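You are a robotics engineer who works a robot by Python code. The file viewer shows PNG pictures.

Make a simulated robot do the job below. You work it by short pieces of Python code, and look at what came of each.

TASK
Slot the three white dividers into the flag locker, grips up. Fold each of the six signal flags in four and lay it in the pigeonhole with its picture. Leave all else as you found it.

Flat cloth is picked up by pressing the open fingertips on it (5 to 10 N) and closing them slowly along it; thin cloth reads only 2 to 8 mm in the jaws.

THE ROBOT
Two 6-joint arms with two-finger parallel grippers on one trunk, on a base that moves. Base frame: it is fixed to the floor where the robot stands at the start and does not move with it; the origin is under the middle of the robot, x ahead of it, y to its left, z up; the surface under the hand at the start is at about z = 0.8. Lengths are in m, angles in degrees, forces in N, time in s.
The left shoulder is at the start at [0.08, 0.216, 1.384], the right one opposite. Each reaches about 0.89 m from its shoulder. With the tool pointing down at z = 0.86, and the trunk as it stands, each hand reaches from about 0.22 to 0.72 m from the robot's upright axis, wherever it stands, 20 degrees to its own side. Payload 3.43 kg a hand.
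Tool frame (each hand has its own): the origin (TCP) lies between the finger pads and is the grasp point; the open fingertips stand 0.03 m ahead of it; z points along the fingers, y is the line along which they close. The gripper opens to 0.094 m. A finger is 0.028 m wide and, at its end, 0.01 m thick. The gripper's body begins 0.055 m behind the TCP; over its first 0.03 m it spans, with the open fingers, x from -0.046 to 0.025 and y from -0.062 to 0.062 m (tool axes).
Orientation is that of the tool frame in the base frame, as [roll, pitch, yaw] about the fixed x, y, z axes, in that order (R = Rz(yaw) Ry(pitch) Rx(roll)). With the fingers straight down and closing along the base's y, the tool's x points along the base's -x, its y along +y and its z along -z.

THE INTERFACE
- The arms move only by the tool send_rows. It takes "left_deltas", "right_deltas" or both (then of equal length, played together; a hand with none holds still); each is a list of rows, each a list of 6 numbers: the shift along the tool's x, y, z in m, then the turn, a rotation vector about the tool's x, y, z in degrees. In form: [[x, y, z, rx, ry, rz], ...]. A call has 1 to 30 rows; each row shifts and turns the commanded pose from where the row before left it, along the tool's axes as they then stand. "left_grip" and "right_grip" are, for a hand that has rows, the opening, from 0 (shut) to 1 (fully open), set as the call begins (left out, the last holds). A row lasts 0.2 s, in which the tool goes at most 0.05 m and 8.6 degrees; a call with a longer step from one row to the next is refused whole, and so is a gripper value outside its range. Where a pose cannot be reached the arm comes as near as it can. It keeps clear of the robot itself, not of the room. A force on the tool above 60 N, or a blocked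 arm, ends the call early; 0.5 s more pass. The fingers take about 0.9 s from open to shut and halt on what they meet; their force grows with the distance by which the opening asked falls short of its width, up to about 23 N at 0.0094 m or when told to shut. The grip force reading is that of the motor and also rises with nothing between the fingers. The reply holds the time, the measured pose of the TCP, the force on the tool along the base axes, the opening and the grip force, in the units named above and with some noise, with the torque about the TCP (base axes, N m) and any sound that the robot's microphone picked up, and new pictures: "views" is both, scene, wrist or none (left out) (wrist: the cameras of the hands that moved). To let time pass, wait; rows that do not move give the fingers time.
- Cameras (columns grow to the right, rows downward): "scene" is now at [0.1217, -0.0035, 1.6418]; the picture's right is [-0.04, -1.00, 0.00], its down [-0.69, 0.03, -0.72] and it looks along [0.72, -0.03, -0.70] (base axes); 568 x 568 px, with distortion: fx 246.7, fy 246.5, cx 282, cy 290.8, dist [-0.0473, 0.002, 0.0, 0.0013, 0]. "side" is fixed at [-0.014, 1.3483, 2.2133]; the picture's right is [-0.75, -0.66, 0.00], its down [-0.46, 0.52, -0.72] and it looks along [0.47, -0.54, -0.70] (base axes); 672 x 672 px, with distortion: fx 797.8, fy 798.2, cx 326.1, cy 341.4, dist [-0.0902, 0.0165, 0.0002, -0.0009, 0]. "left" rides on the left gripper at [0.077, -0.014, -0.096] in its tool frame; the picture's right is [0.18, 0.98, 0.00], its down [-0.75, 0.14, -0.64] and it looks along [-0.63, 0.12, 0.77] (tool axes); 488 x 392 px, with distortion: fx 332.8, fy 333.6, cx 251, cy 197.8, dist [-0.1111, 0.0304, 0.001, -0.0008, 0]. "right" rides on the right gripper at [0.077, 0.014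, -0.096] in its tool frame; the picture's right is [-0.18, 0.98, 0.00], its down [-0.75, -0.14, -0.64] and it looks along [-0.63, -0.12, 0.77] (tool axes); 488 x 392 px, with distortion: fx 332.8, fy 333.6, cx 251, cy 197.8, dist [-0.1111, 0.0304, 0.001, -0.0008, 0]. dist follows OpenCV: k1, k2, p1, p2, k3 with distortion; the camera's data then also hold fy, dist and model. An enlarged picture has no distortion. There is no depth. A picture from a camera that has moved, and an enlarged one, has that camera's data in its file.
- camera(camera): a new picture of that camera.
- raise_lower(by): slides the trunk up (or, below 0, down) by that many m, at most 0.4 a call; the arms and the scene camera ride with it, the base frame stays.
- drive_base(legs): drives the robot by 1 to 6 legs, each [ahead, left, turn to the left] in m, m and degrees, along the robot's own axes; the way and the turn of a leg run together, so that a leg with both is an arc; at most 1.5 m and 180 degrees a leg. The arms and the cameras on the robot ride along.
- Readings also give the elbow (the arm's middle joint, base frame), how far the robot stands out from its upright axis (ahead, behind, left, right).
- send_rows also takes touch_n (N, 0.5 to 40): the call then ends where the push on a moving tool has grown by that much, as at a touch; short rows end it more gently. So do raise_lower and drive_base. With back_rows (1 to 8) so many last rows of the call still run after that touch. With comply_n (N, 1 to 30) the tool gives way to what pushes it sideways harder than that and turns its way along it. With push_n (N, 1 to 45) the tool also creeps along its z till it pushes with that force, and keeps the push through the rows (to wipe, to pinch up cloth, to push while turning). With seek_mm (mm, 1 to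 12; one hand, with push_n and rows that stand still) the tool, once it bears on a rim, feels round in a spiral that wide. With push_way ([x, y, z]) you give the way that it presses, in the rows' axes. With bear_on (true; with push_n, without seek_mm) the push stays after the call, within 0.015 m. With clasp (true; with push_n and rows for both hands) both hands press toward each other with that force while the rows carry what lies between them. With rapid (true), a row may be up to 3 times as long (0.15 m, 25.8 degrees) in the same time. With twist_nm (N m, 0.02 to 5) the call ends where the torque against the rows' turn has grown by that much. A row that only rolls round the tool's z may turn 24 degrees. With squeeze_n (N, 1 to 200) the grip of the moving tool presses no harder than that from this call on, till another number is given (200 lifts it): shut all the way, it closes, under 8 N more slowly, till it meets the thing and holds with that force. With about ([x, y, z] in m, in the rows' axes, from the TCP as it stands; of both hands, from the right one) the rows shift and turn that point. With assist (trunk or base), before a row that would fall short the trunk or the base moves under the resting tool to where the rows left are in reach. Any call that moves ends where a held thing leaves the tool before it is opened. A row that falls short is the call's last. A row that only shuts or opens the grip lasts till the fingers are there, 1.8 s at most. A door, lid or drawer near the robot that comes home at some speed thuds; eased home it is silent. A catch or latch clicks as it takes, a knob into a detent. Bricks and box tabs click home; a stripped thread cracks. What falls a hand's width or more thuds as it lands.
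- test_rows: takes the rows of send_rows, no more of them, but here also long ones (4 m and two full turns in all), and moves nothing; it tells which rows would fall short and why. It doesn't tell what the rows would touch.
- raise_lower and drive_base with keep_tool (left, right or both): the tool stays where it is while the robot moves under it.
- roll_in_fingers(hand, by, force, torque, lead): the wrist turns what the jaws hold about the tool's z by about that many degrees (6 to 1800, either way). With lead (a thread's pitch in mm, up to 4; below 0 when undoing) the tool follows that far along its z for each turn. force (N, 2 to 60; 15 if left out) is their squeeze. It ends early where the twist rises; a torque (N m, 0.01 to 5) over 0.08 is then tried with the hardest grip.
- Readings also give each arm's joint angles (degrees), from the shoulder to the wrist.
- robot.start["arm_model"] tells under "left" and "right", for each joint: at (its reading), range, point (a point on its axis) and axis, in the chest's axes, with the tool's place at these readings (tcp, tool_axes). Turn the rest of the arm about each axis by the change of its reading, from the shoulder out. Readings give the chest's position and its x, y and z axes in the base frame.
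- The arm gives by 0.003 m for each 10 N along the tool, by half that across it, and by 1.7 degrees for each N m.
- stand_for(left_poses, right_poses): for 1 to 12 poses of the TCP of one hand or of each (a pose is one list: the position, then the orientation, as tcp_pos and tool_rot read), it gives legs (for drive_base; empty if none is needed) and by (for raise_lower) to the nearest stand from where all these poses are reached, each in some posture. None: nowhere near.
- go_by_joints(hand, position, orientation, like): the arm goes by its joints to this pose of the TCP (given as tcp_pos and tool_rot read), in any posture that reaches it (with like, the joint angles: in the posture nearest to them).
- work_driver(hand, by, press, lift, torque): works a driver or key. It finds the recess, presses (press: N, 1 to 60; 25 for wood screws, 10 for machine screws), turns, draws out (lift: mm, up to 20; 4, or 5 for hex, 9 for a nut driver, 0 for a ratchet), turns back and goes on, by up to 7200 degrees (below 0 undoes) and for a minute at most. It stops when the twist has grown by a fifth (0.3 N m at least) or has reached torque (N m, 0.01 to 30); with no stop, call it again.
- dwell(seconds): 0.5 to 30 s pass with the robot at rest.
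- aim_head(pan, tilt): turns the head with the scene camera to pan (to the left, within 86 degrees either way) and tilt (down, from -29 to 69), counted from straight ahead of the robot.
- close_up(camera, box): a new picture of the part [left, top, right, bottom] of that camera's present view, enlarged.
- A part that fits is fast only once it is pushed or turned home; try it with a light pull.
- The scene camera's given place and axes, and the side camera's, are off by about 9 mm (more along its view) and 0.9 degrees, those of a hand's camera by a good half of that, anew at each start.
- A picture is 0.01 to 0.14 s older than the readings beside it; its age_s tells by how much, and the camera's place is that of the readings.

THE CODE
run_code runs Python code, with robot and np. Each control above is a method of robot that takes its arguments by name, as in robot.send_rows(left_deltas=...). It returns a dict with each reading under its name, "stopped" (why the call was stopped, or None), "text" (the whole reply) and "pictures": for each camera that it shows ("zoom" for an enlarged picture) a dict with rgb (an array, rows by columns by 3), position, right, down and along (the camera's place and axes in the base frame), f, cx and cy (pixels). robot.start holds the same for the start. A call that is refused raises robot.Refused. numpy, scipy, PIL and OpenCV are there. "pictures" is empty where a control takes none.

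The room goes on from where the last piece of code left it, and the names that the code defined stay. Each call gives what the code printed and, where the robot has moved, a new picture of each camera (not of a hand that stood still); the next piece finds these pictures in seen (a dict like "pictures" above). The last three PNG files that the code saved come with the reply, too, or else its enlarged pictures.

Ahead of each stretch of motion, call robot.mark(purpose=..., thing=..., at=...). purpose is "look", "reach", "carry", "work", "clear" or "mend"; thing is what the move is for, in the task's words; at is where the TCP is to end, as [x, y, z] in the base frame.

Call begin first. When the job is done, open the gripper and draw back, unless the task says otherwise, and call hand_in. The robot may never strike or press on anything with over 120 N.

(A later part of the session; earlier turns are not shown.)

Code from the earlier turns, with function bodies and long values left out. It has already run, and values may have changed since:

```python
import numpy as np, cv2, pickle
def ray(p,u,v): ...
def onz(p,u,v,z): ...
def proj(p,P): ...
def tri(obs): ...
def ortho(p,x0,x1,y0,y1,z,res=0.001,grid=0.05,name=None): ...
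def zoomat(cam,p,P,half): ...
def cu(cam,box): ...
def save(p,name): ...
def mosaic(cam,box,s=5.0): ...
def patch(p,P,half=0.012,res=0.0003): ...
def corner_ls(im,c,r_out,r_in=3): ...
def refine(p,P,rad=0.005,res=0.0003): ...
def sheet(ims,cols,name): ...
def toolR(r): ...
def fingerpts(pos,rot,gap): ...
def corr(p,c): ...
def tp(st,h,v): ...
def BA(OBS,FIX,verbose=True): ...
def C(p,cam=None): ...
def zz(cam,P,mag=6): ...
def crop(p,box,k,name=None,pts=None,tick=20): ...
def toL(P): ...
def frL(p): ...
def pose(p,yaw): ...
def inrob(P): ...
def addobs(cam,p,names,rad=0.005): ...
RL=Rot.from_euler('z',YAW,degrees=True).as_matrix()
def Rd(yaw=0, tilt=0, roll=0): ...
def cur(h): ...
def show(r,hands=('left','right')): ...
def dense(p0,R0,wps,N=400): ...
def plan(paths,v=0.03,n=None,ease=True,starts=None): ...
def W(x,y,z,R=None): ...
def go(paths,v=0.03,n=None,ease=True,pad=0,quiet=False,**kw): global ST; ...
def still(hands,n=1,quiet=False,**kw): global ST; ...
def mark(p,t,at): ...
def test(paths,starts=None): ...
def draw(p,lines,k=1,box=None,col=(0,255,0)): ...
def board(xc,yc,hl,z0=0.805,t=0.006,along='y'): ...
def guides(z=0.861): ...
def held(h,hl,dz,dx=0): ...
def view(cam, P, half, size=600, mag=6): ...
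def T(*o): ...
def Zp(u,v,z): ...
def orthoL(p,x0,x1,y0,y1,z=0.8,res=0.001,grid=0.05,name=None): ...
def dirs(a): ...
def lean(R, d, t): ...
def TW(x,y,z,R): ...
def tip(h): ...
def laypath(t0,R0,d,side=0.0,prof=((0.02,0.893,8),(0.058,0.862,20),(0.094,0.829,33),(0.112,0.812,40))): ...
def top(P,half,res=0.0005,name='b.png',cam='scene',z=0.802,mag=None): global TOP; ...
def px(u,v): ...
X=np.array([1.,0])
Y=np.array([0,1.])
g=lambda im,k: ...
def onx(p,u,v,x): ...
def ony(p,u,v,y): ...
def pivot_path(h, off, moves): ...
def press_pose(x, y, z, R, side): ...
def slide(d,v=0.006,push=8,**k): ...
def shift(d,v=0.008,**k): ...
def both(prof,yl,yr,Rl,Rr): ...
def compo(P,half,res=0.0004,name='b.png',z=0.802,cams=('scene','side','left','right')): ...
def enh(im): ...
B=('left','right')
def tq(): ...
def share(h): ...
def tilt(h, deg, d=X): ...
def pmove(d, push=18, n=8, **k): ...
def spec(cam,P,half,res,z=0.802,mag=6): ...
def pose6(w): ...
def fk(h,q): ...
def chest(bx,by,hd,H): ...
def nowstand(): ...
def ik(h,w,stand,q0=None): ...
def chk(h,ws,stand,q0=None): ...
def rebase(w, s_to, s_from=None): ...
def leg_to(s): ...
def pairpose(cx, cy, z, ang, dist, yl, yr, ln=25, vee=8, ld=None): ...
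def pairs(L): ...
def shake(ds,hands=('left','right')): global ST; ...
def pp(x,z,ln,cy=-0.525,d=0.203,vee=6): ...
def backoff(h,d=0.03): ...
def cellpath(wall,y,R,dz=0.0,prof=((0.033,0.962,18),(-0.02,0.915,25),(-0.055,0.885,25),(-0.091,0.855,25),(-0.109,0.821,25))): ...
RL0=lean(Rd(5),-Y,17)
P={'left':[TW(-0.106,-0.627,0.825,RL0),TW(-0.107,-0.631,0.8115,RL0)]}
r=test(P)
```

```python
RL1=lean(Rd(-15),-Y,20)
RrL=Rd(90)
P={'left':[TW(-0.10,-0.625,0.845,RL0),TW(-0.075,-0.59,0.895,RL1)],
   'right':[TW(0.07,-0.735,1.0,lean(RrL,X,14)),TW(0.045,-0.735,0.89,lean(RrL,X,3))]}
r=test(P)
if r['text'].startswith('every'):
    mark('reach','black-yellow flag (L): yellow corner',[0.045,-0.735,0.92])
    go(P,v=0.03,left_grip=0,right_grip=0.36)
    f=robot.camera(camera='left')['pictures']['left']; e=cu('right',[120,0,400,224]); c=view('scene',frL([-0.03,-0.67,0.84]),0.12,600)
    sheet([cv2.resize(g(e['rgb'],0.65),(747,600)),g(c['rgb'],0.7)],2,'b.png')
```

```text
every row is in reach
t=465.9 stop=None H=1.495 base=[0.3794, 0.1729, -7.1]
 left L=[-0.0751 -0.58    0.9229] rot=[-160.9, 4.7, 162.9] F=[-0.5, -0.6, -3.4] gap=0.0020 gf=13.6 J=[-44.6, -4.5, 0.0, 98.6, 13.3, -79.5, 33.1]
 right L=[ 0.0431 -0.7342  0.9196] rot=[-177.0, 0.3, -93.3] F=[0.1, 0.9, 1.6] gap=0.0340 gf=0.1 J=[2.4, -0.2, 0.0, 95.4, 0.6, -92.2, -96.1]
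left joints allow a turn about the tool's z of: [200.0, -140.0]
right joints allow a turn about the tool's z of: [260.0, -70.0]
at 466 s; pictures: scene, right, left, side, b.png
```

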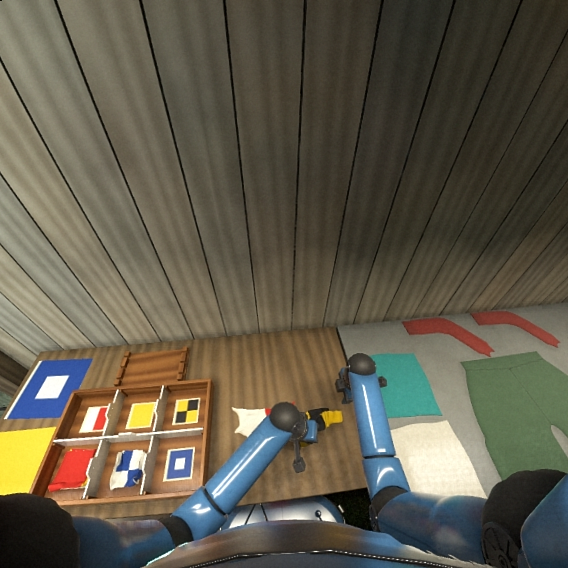

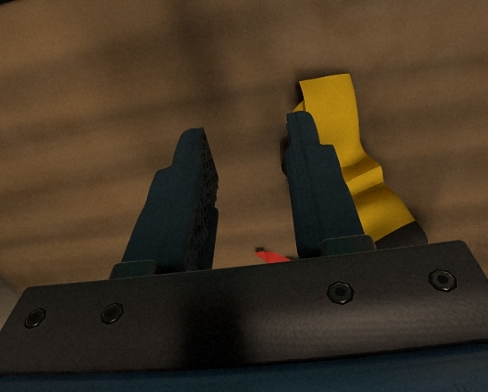

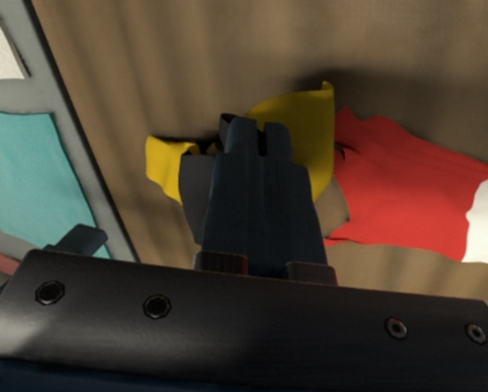

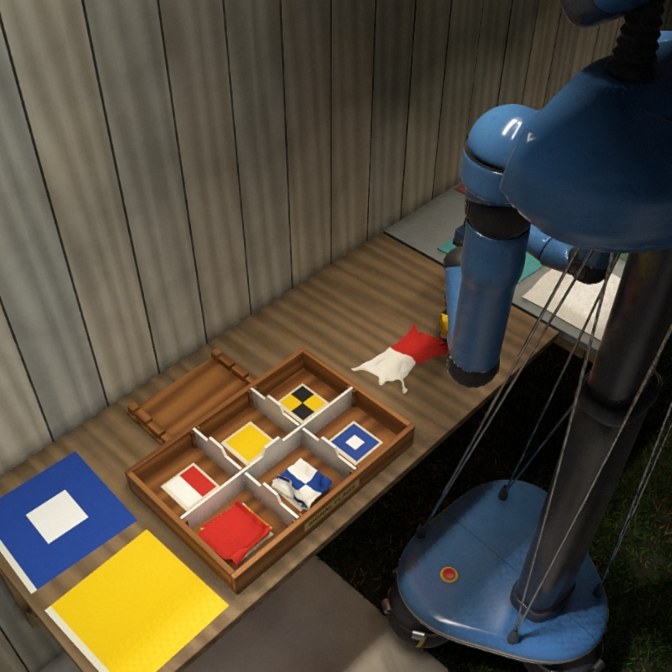

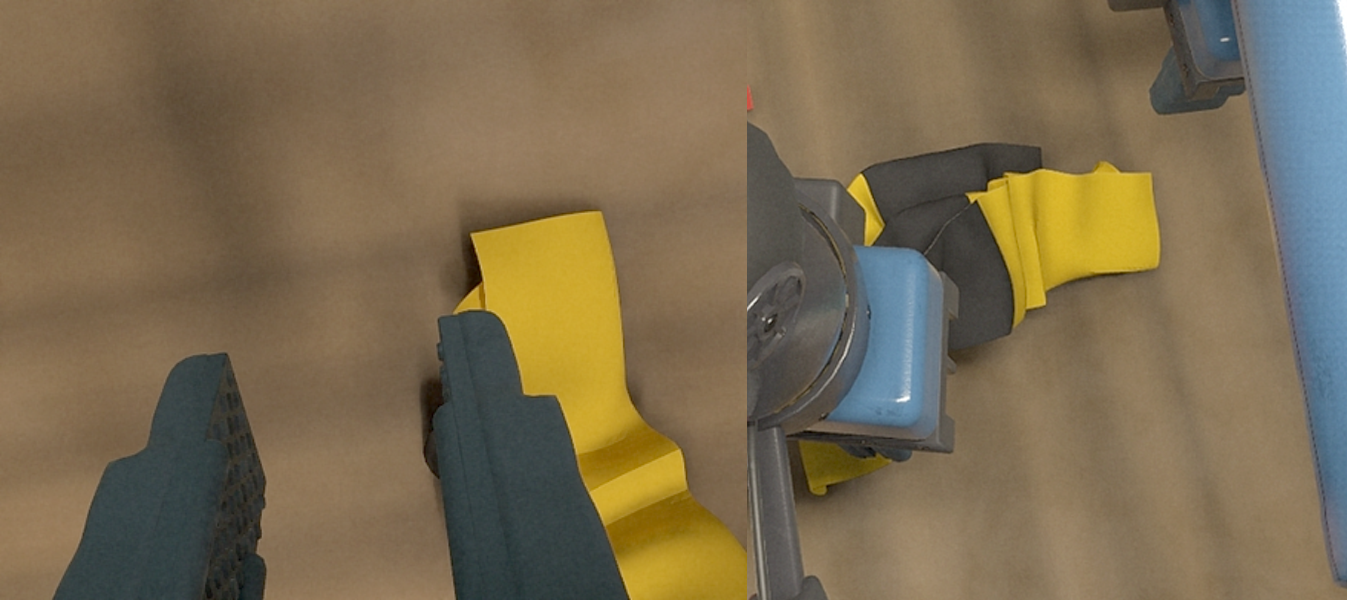

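```python
f=cu('left',[200,70,340,182]); c2=view('scene',frL([-0.08,-0.6,0.87]),0.06,600); e=C(cu('right',[260,50,400,162]),'right')
c3=view('scene',frL([0.02,-0.72,0.81]),0.05,600)
sheet([cv2.resize(g(f['rgb'],0.55),(600,482)),g(c2['rgb'],0.6)[:482],cv2.resize(g(e['rgb'],0.65),(600,482)),g(c3['rgb'],0.7)[60:542]],2,'b.png')
```

```text
at 466 s; pictures: b.png
```

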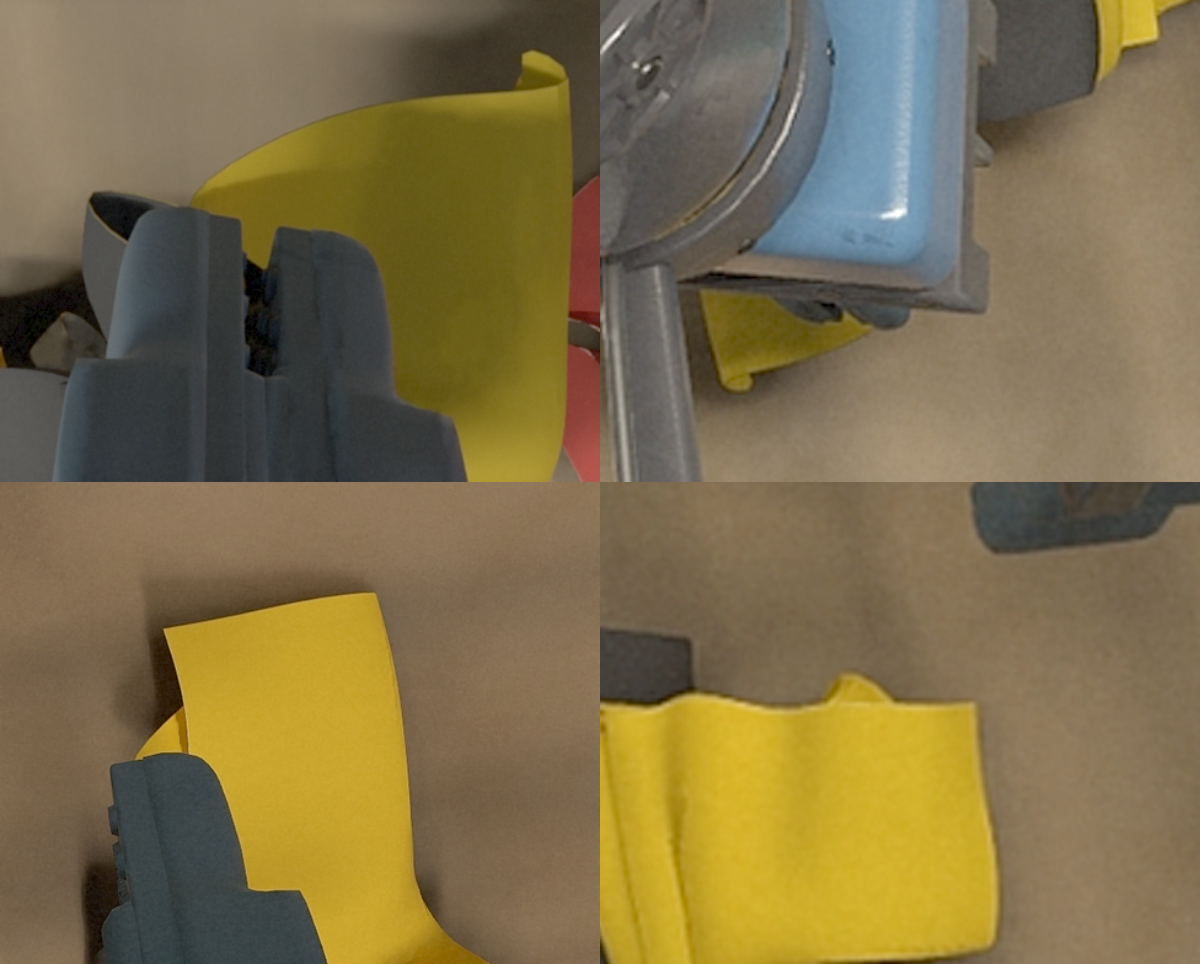

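```python
kx,ky=e['rgb'].shape[1]/600,e['rgb'].shape[0]/482
for o in [[(e,164*kx,147*ky),(c3,375,281)],[(e,376*kx,111*ky),(c3,394,524)],[(e,140*kx,265*ky),(c3,250,252)]]:
    P_,er=tri(o); print(toL(P_),er)
print([toL(onz(c3,u,v,0.812)).round(4) for u,v in [(375,281),(290,282),(200,288),(100,272),(230,280),(250,252)]])
```

```text
[ 0.0203 -0.732   0.8145] [0.0002, 0.0002]
[-0.0127 -0.7276  0.802 ] [0.0003, 0.0003]
[ 0.0265 -0.713   0.8139] [0.0007, 0.0007]
[array([ 0.0209, -0.7327,  0.812 ]), array([ 0.0223, -0.7186,  0.812 ]), array([ 0.0231, -0.7035,  0.812 ]), array([ 0.0274, -0.6875,  0.812 ]), array([ 0.0238, -0.7088,  0.812 ]), array([ 0.0277, -0.7133,  0.812 ])]
at 466 s; pictures: none, as the robot has not moved
```

```python
P={'right':[TW(0.022,-0.734,0.845,RrL),TW(0.015,-0.733,0.825,RrL),TW(0.015,-0.7325,0.804,RrL)]}
r=test(P)
if r['text'].startswith('every'):
    mark('reach','black-yellow flag (L): yellow corner',[0.015,-0.7325,0.834])
    go(P,v=0.016,quiet=True)
    f0=cu('right',[130,20,350,196])
    still(['right'],5,right_grip=0,squeeze_n=14)
    f=cu('right',[130,20,350,196]); c3=view('scene',frL([0.02,-0.72,0.81]),0.05,600)
    sheet([cv2.resize(g(f0['rgb'],0.65),(600,482)),cv2.resize(g(f['rgb'],0.65),(600,482)),g(c3['rgb'],0.7)[60:542]],3,'b.png')
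```

```text
every row is in reach
t=470.5 stop=None H=1.495 base=[0.3794, 0.1729, -7.1]
 right L=[ 0.0154 -0.7325  0.8342] rot=[179.8, -0.2, -93.3] F=[-0.9, 0.3, 1.7] gap=0.0016 gf=14.3 J=[2.1, -0.6, 0.0, 80.3, -0.2, -79.9, -95.9]
left_mean force: [-0.47, -0.64, -3.51]
right_mean force: [-0.85, -0.14, 1.08]
right joints allow a turn about the tool's z of: [260.0, -70.0]
at 471 s; pictures: scene, right, side, b.png
```

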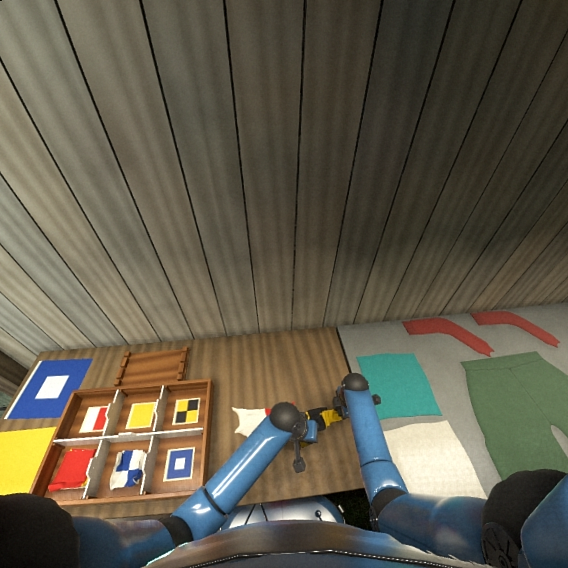

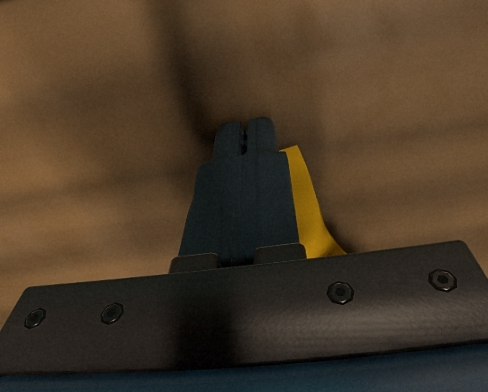

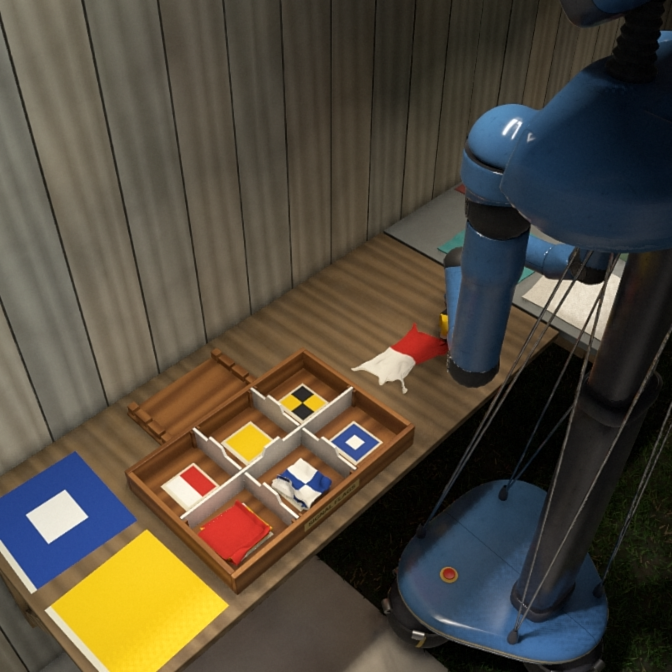

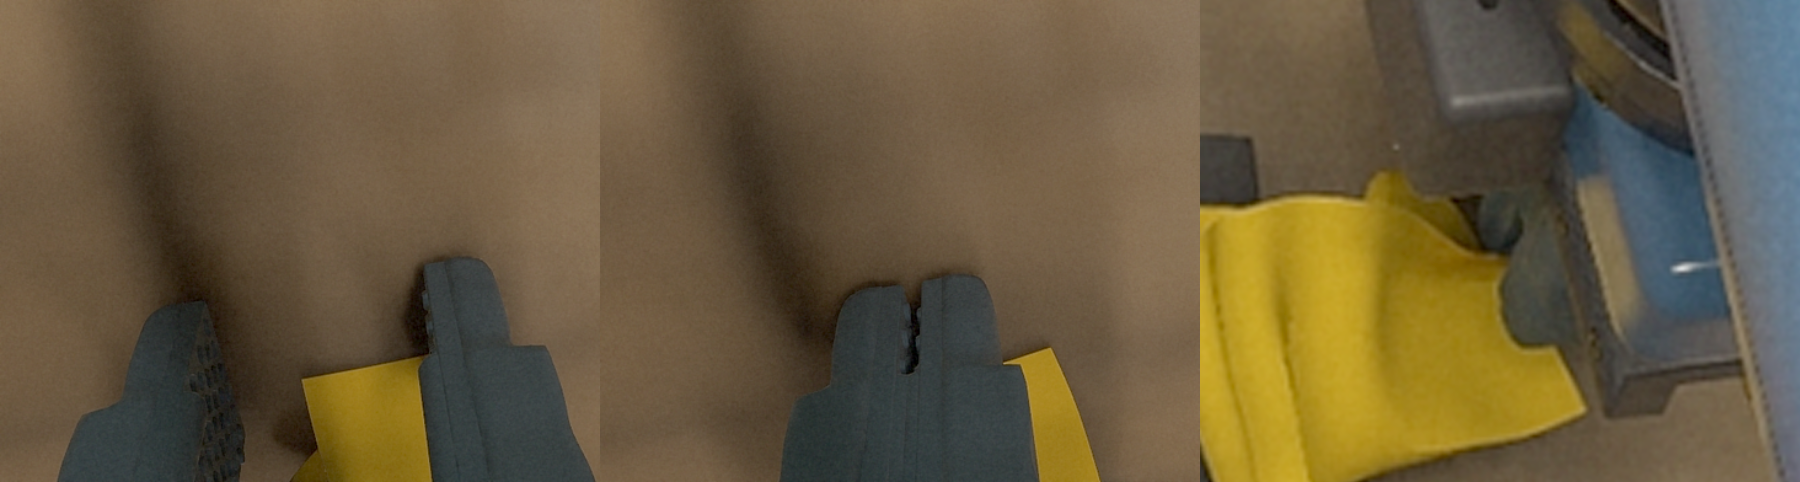

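```python
def pairs2(cx,cy,z,ang,dist,yl,yr,ln,vee=5): return pairpose(cx,cy,z,ang,dist,yl,yr,ln=ln,vee=vee,ld=(1,0))
w0={'left':TW(-0.06,-0.585,0.94,lean(Rd(-22),-Y,18)),'right':TW(0.03,-0.73,0.89,lean(RrL,X,3))}
P=pairs([w0,pairs2(0.07,-0.635,1.02,108,0.19,-55,95,14,8),pairs2(0.19,-0.56,1.08,90,0.2,-90,90,25)])
r=test(P)
if r['text'].startswith('every'):
    mark('work','black-yellow flag (L): lift it open by two corners',toL(P['left'][-1][0]))
    go(P,v=0.028,pad=3)
    c=view('scene',frL([0.19,-0.56,0.97]),0.17,700,4); d=view('side',frL([0.19,-0.56,0.96]),0.2,700,4)
    sheet([g(c['rgb'],0.7),g(d['rgb'],0.7)],2,'b.png')
```

```text
every row is in reach
t=475.2 stop=None H=1.495 base=[0.3794, 0.1729, -7.1]
 left L=[ 0.1768 -0.4562  1.1071] rot=[154.6, 4.7, 84.5] F=[-2.2, 0.0, -1.9] gap=0.0020 gf=13.7 J=[-20.4, 14.9, 0.0, 107.2, -5.3, -96.8, -68.7]
 right L=[ 0.1769 -0.6622  1.1077] rot=[-154.7, 4.8, -90.8] F=[3.7, -1.2, 1.2] gap=0.0016 gf=14.3 J=[-6.0, 14.0, 0.0, 108.7, 4.5, -97.2, -87.6]
left_mean force: [-2.43, 0.41, -2.15]
right_mean force: [3.58, -1.34, 0.87]
left joints allow a turn about the tool's z of: [100.0, -240.0]
right joints allow a turn about the tool's z of: [260.0, -80.0]
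at 476 s; pictures: scene, right, left, side, b.png
```

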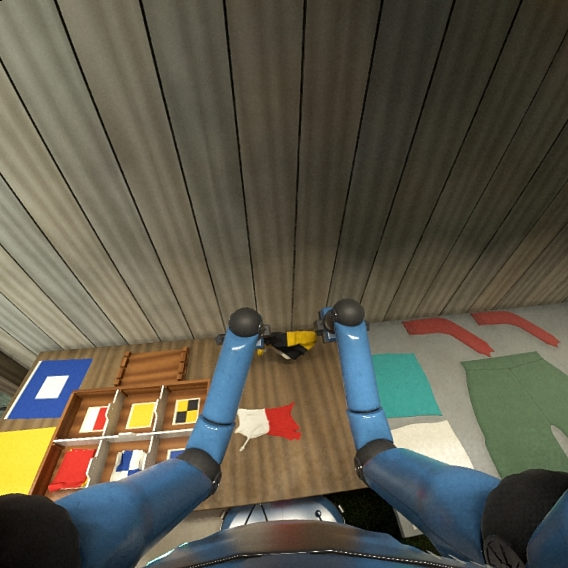

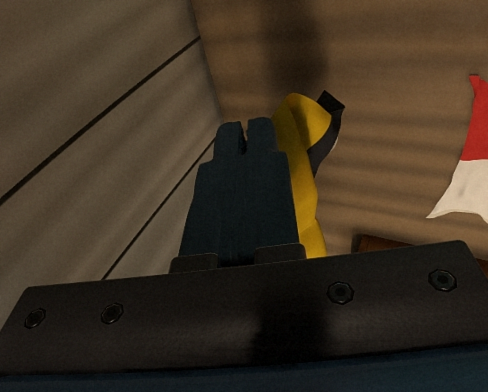

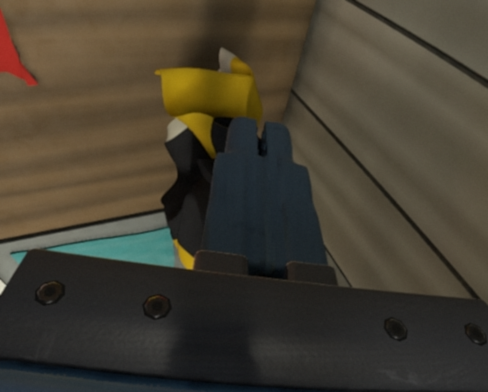

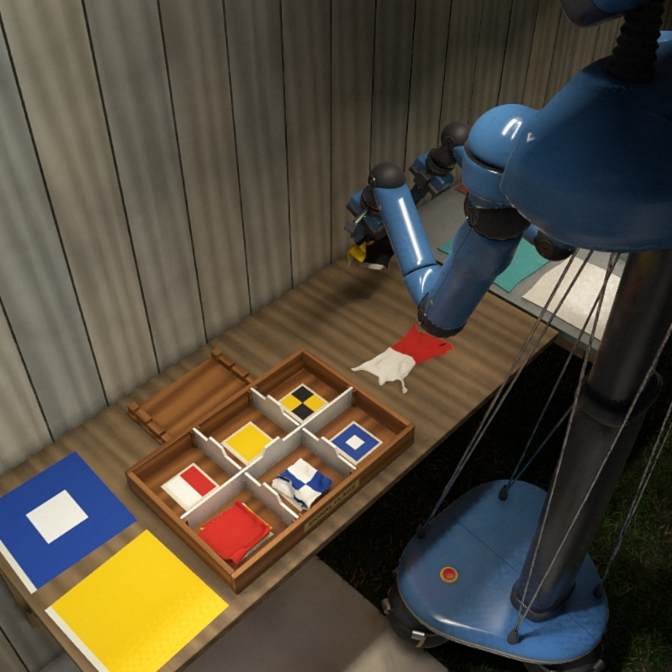

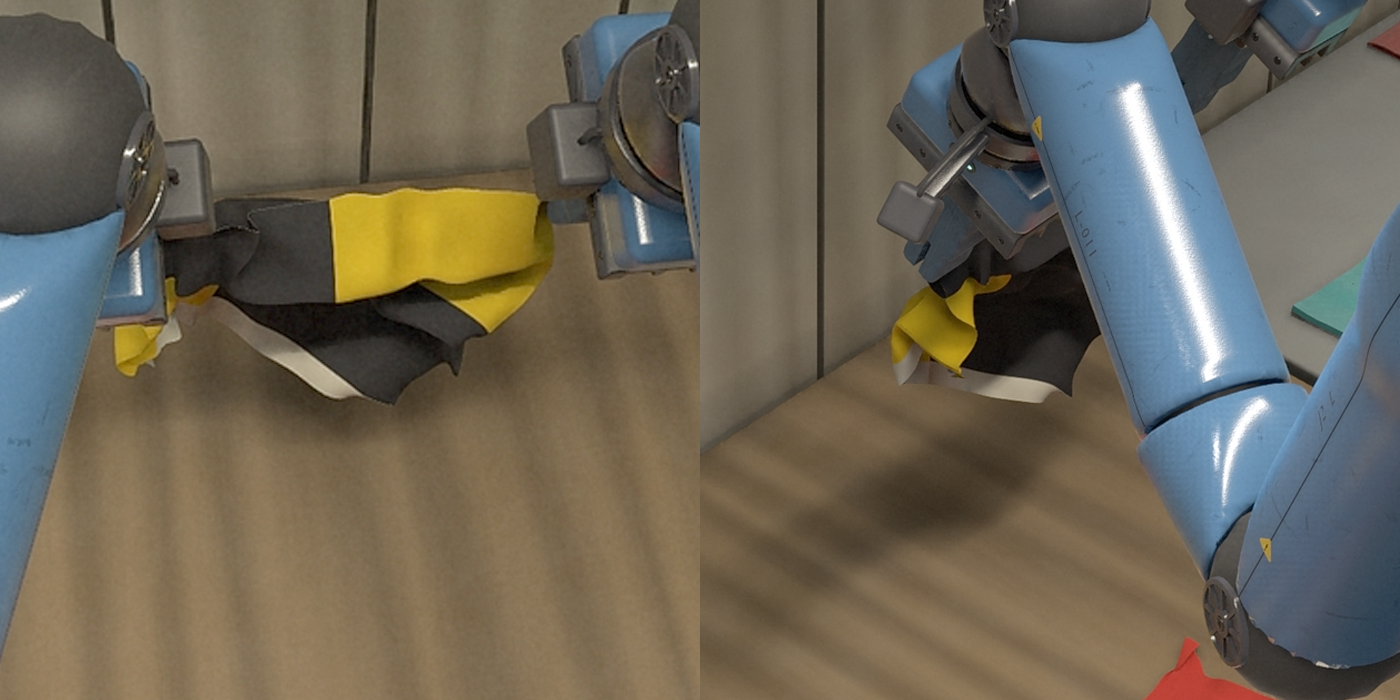

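```python
def RA(ly,lx,yaw=-90): return lean(lean(Rd(yaw),-Y,ly),X,lx)
P={'left':[TW(0.185,-0.485,1.03,RA(25,20)),TW(0.18,-0.55,0.965,RA(50,12))],
   'right':[TW(0.195,-0.655,1.125,lean(lean(RrL,Y,0),X,32)),TW(0.195,-0.63,1.15,lean(lean(RrL,-Y,5),X,38))]}
for h in B: chk(h,P[h],nowstand())
r=test(P)
if r['text'].startswith('every'):
    mark('mend','black-yellow flag (L): free the caught fold and take the corner anew',toL(P['left'][-1][0]))
    go(P,v=0.025,quiet=True)
    still(['left'],4,left_grip=0.45,squeeze_n=200)
    c=view('scene',frL([0.19,-0.58,0.97]),0.17,700,4); d=view('side',frL([0.19,-0.58,0.96]),0.2,700,4)
    sheet([g(c['rgb'],0.7),g(d['rgb'],0.7)],2,'b.png')
```

```text
left [ 0.176 -0.472  1.056] J [-13.  12.  99.  18. -86. -75.] err 0.000 0.0 elbow [-0.18 -0.3   1.15]
left [ 0.176 -0.527  0.984] J [ -9.  16.  73.  49. -71. -91.] err 0.000 0.0 elbow [-0.16 -0.3   1.16]
right [ 0.179 -0.655  1.15 ] J [-10.  14. 115.  -3. -97. -85.] err 0.000 0.0 elbow [-0.2  -0.68  1.15]
right [ 0.177 -0.627  1.174] J [-17.  13. 118. -13. -95. -81.] err 0.000 0.0 elbow [-0.2  -0.67  1.15]
every row is in reach
t=479.8 stop=None H=1.495 base=[0.3794, 0.1729, -7.1]
 left L=[ 0.1762 -0.5276  0.9839] rot=[162.0, 48.8, 73.4] F=[2.1, 0.2, -1.7] gap=0.0420 gf=0.1 J=[-9.4, 15.9, 0.0, 72.8, 49.1, -71.2, -91.1]
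left_mean force: [2.15, 0.26, -1.64]
right_mean force: [0.05, -1.2, -0.57]
left joints allow a turn about the tool's z of: [80.0, -260.0]
at 480 s; pictures: scene, right, left, side, b.png
```

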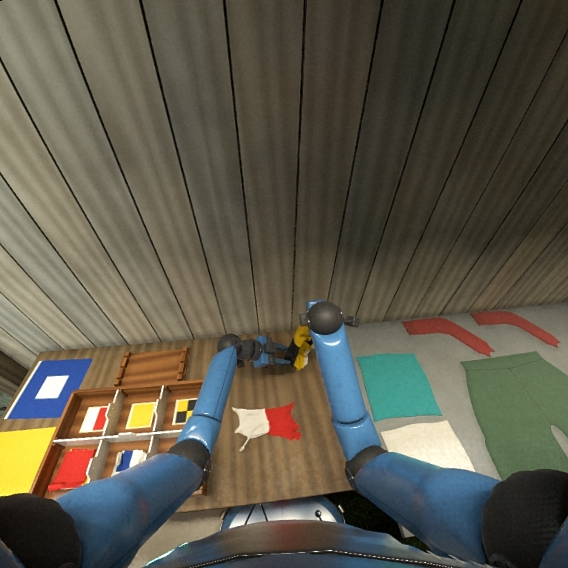

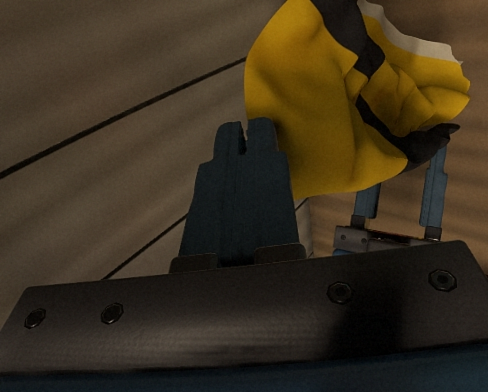

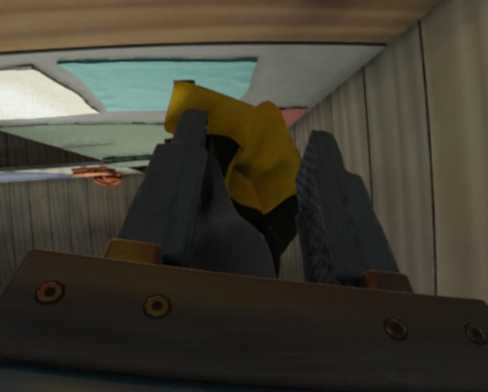

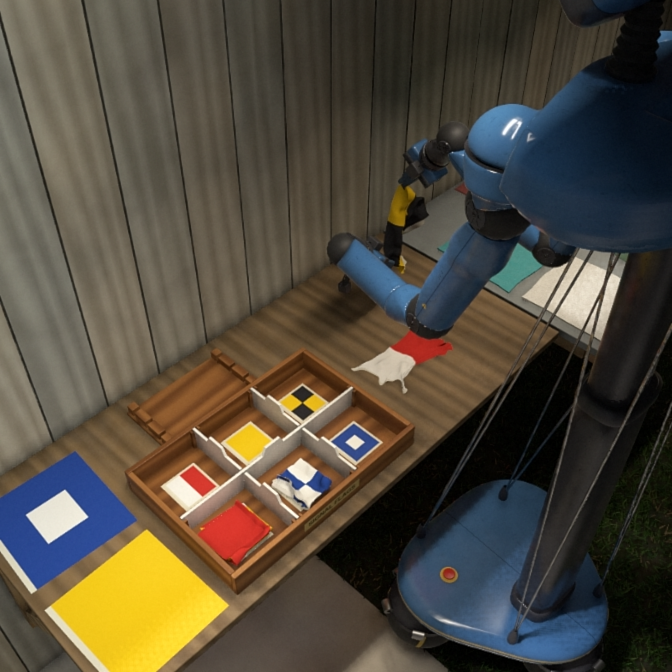

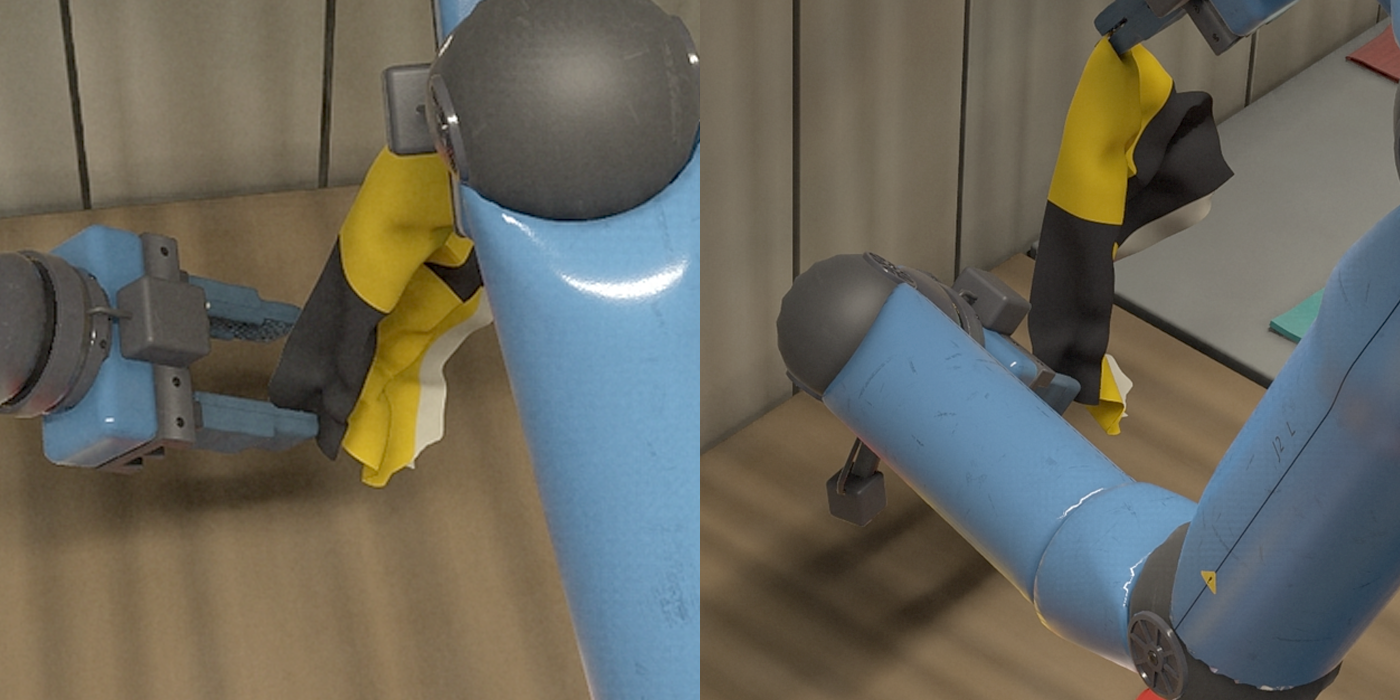

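```python
Pc=frL([0.165,-0.55,0.975])
c=view('scene',Pc,0.06,600); d=view('side',Pc,0.06,600); f=C(cu('left',[130,60,390,269]),'left'); e=C(cu('right',[360,80,488,183]),'right')
sheet([g(c['rgb'],0.55),g(d['rgb'],0.55),cv2.resize(g(f['rgb'],0.5),(600,600)),cv2.resize(g(e['rgb'],0.5),(600,600))],2,'b.png')
print(tip('left'),tip('right'))
```

```text
[ 0.1802 -0.5507  0.9651] [ 0.1947 -0.63    1.1496]
at 480 s; pictures: b.png
```

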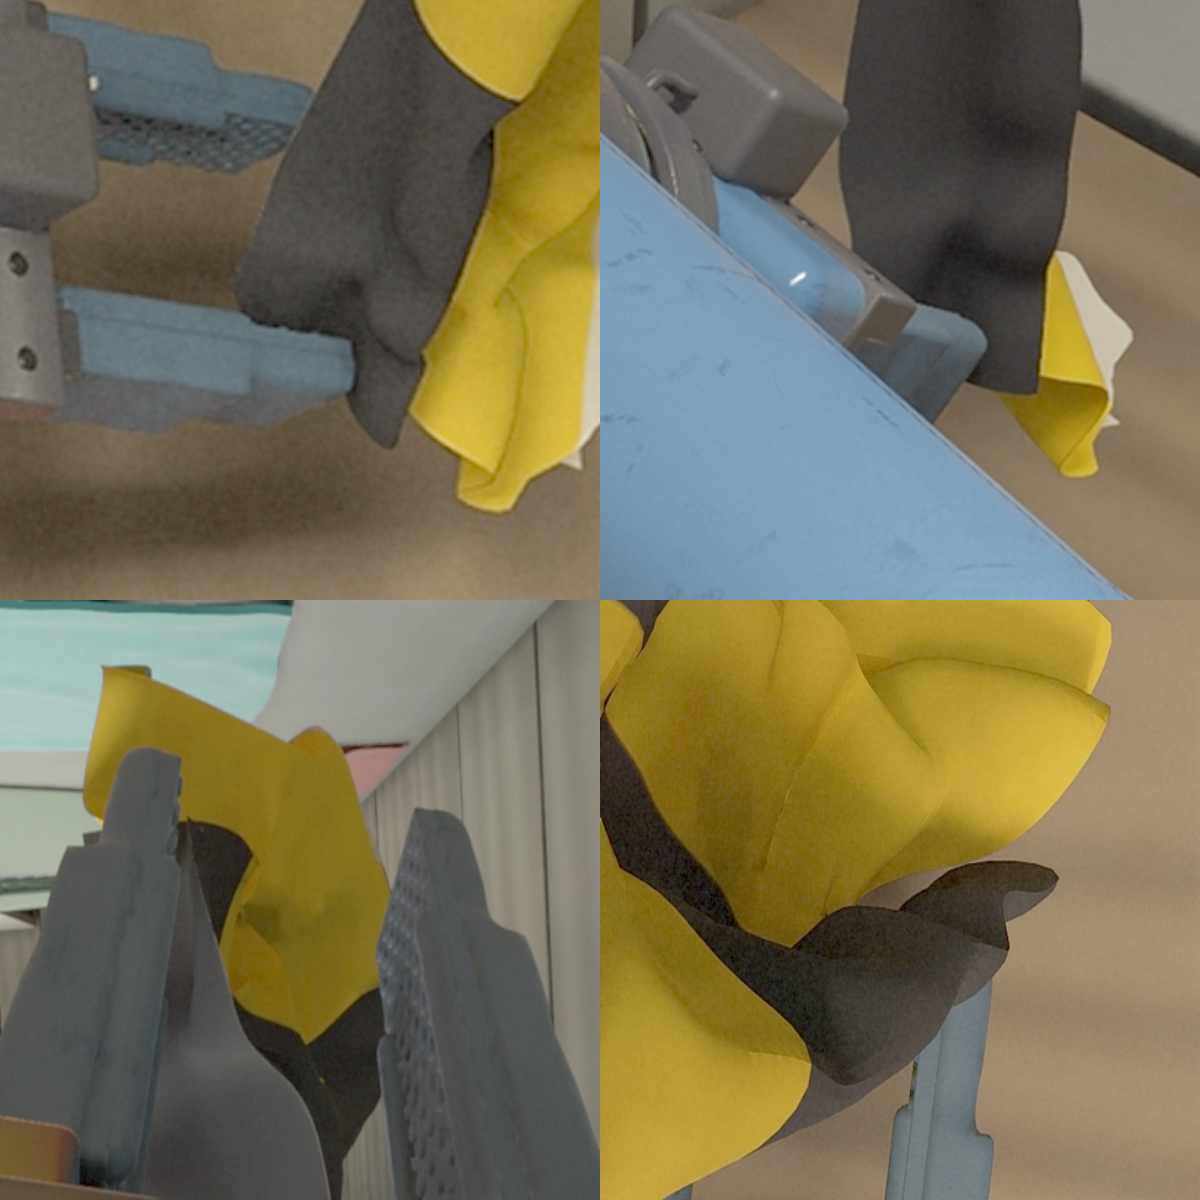

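```python
p,R=cur('left'); ysgn=np.sign((RL.T@R[:,1])[0])   # tool y toward +X ?
go({'left':[(p-ysgn*0.017*R[:,1],R)]},n=3,pad=2,left_grip=0,squeeze_n=200)
c=view('scene',Pc,0.06,600); f=C(cu('left',[130,60,390,269]),'left'); e=C(cu('right',[360,80,488,183]),'right')
sheet([g(c['rgb'],0.55),cv2.resize(g(f['rgb'],0.5),(600,600)),cv2.resize(g(e['rgb'],0.5),(600,600))],3,'b.png')
```

```text
t=481.1 stop=None H=1.495 base=[0.3794, 0.1729, -7.1]
 left L=[ 0.159  -0.5273  0.9803] rot=[161.9, 48.7, 73.4] F=[1.8, 0.4, -2.9] gap=0.0018 gf=23.0 J=[-9.9, 13.0, 0.0, 76.2, 48.8, -71.1, -90.3]
left_mean force: [1.79, 0.11, -2.58]
right_mean force: [0.04, -1.17, -0.59]
left joints allow a turn about the tool's z of: [80.0, -260.0]
at 482 s; pictures: scene, left, side, b.png
```

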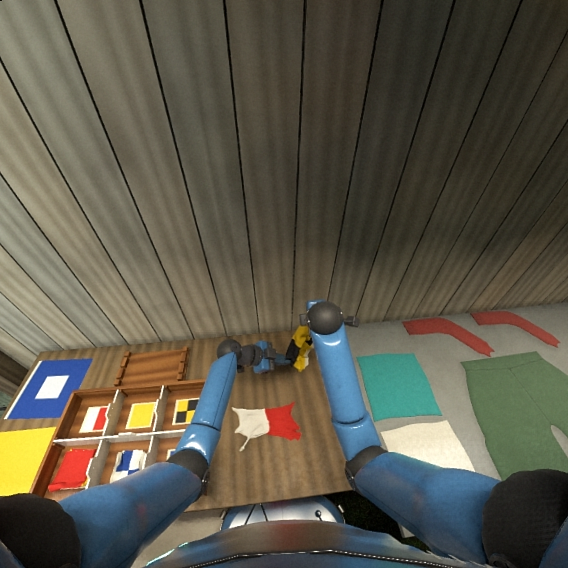

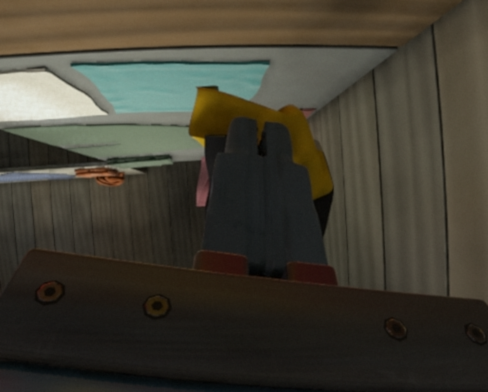

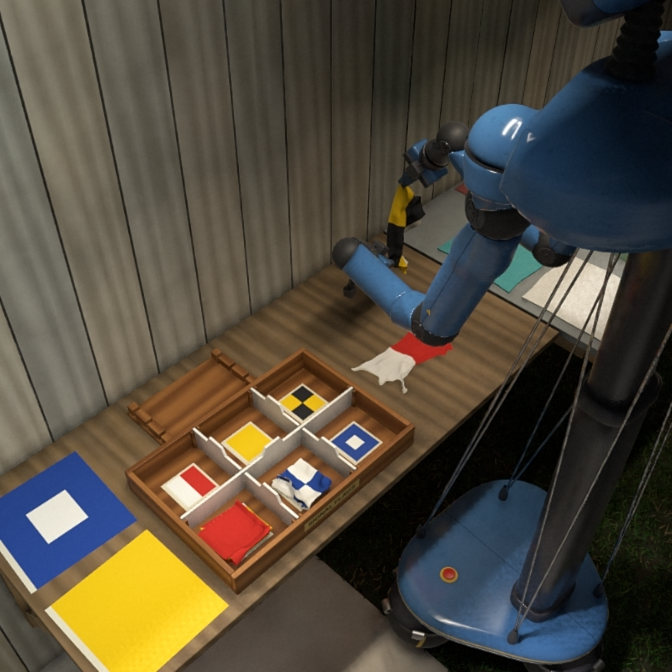

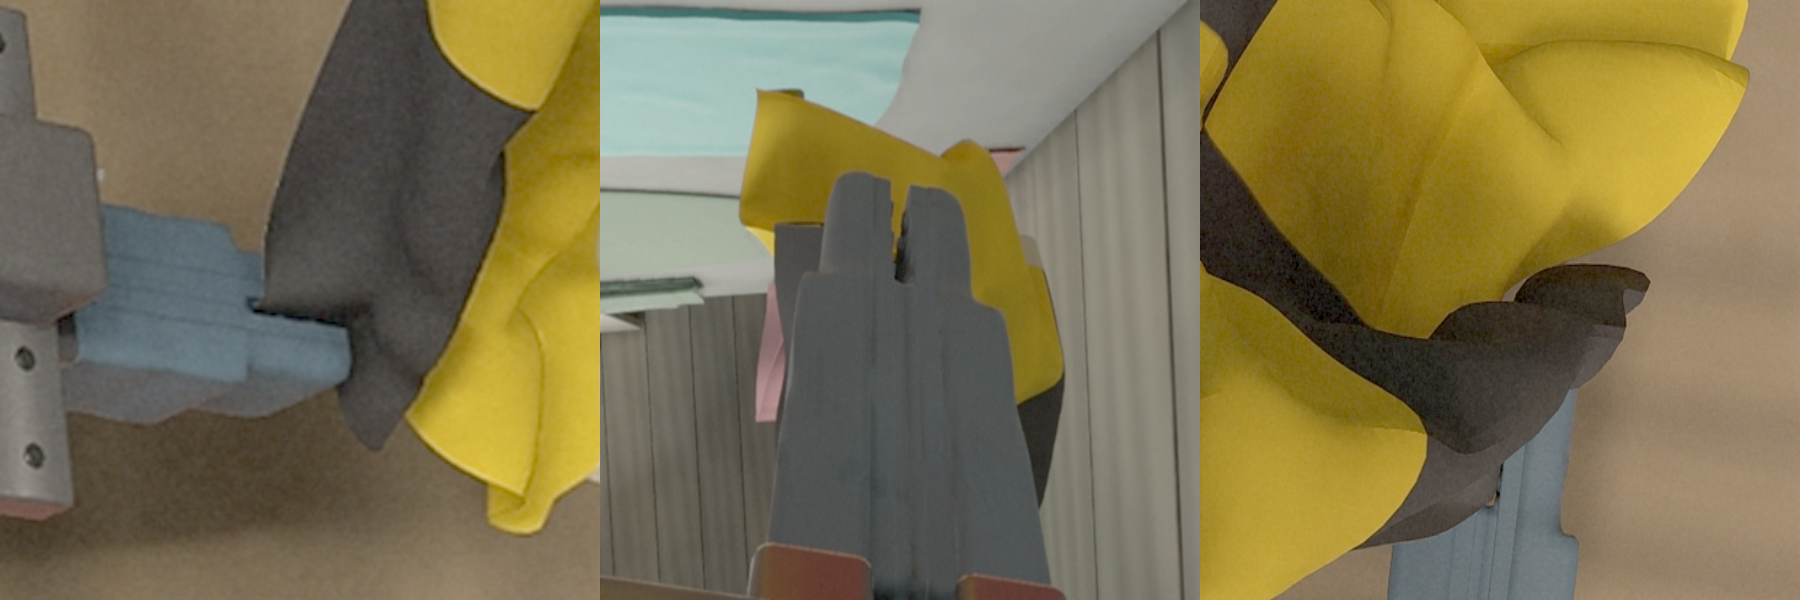

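```python
w0={'left':TW(0.18,-0.485,1.03,RA(25,20)),'right':TW(0.197,-0.652,1.125,lean(RrL,X,32))}
P=pairs([w0,pairs2(0.20,-0.54,1.08,90,0.208,-90,90,28)])
r=test(P)
if r['text'].startswith('every'):
    mark('work','black-yellow flag (L): lift it open by two corners',toL(P['left'][-1][0]))
    go(P,v=0.028,pad=3)
    c=view('scene',frL([0.2,-0.54,0.98]),0.16,700,4); d=view('side',frL([0.2,-0.52,0.97]),0.18,700,4)
    sheet([g(c['rgb'],0.6),g(d['rgb'],0.6)],2,'b.png')
```

```text
every row is in reach
t=484.7 stop=None H=1.495 base=[0.3794, 0.1729, -7.1]
 left L=[ 0.186  -0.4339  1.1065] rot=[152.2, 4.2, 84.6] F=[1.2, -0.9, -2.7] gap=0.0018 gf=22.8 J=[-17.6, 13.6, 0.0, 108.2, -5.4, -94.2, -71.3]
 right L=[ 0.1862 -0.6477  1.1064] rot=[-151.9, 4.3, -90.9] F=[0.5, -0.9, 0.1] gap=0.0016 gf=14.7 J=[-8.3, 13.7, 0.0, 107.9, 2.9, -93.3, -86.0]
left_mean force: [1.3, -0.9, -2.71]
right_mean force: [0.47, -0.85, 0.06]
left joints allow a turn about the tool's z of: [100.0, -240.0]
right joints allow a turn about the tool's z of: [250.0, -80.0]
at 485 s; pictures: scene, right, left, side, b.png
```

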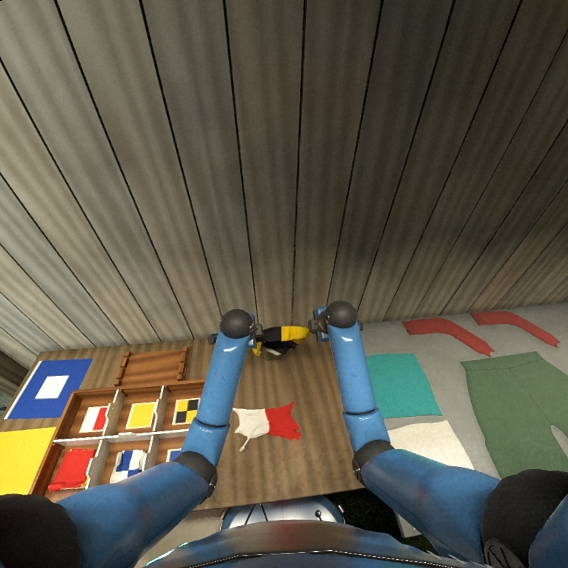

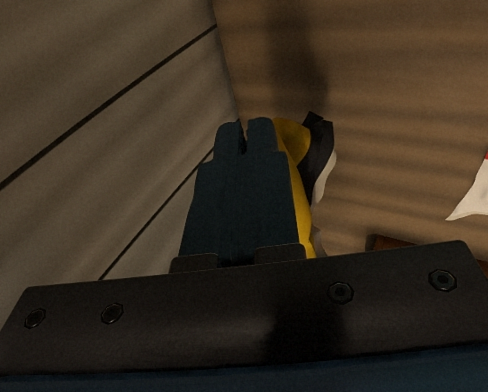

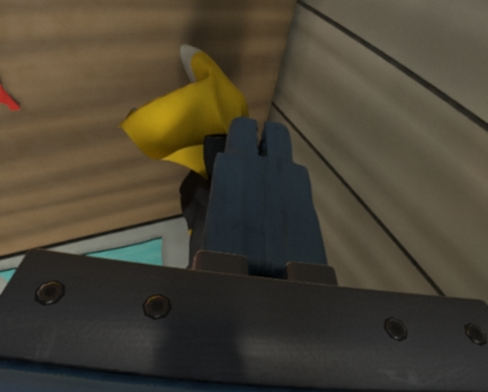

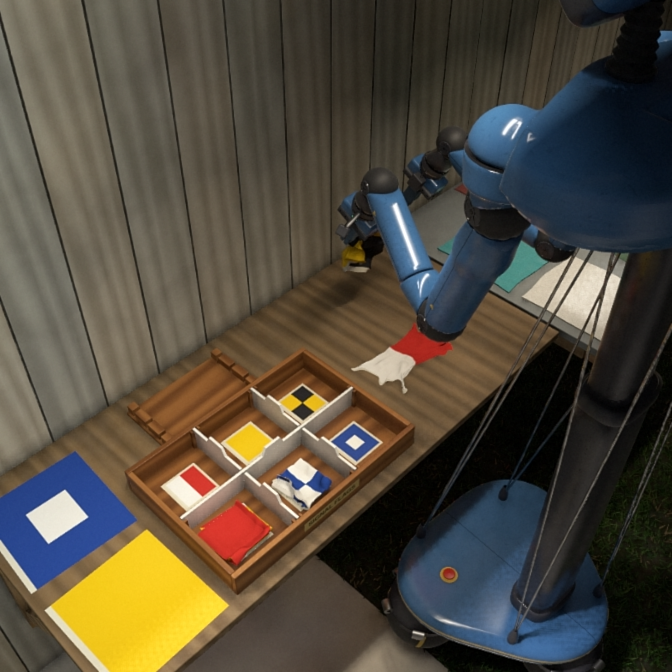

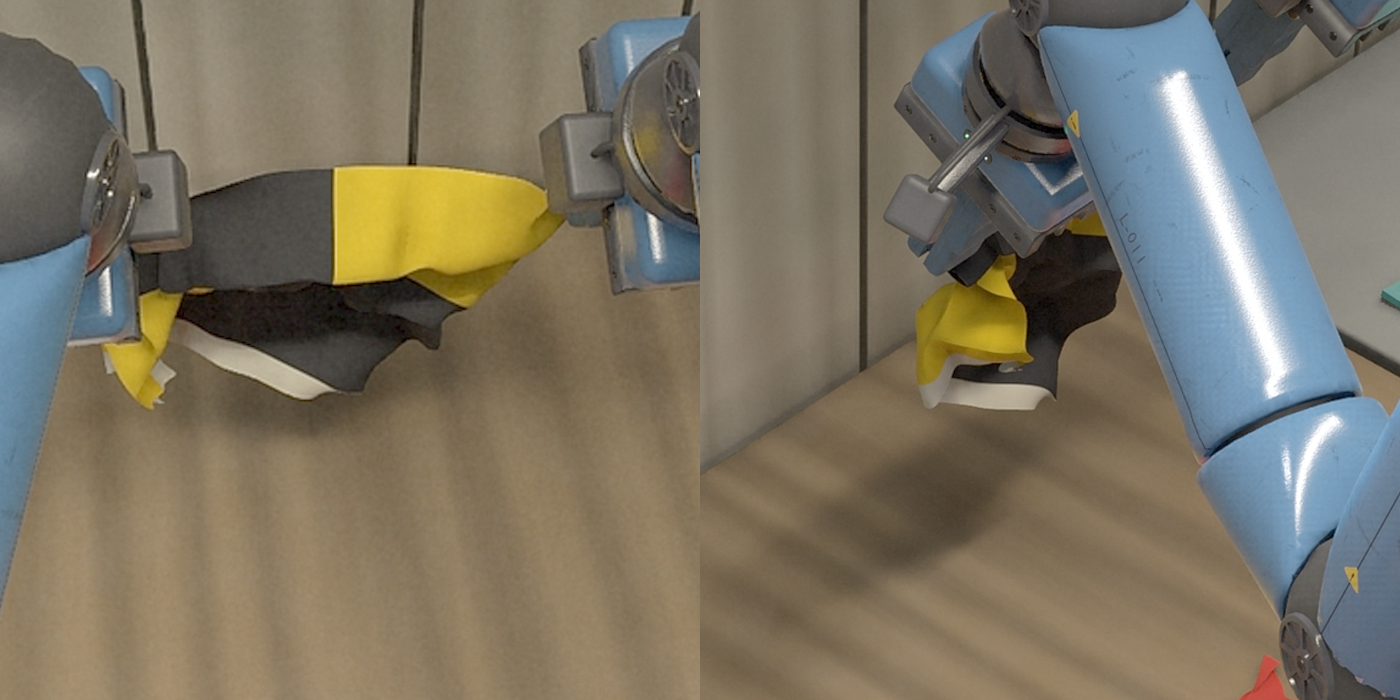

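```python
top_=pairs2(0.20,-0.54,1.16,90,0.214,-90,90,38)
r=test(pairs([top_,pairs2(0.20,-0.54,1.01,90,0.214,-90,90,38)]))
if r['text'].startswith('every'):
    mark('work','black-yellow flag (L): shake it out',toL(top_['left'][0]))
    go(pairs([top_]),v=0.03,quiet=True)
    rows=shake([(0.04,0,-0.14),(-0.04,0,0.14),(0.04,0,-0.14),(-0.04,0,0.14),(0,0,0),(-0.04,0,-0.14),(0.04,0,0.14),(-0.04,0,-0.14),(0.04,0,0.07),(0,0,0),(0,0,0)])
    ST=robot.send_rows(rapid=True,**rows); show(ST); print(tip('left'),tip('right'))
    c=view('scene',frL([0.2,-0.54,0.99]),0.16,700,4); d=view('side',frL([0.2,-0.52,0.98]),0.18,700,4)
    sheet([g(c['rgb'],0.6),g(d['rgb'],0.6)],2,'b.png')
```

```text
every row is in reach
every row is in reach
t=490.6 stop=None H=1.495 base=[0.3793, 0.1729, -7.1]
 left L=[ 0.1825 -0.4303  1.1132] rot=[141.5, 4.1, 83.8] F=[-0.1, 1.5, -1.6] gap=0.0018 gf=23.0 J=[-18.9, 7.8, 0.0, 113.3, -9.2, -83.3, -70.8]
 right L=[ 0.1824 -0.6486  1.1135] rot=[-142.0, 3.8, -90.2] F=[-0.5, 1.3, 0.1] gap=0.0016 gf=14.3 J=[-8.5, 8.3, 0.0, 112.9, 2.0, -83.0, -86.7]
left_mean force: [-0.43, 1.65, -0.9]
right_mean force: [-0.28, 0.89, 0.77]
left joints allow a turn about the tool's z of: [100.0, -240.0]
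right joints allow a turn about the tool's z of: [260.0, -80.0]
[ 0.201  -0.433   1.0898] [ 0.2008 -0.6461  1.0899]
at 491 s; pictures: scene, right, left, side, b.png
```

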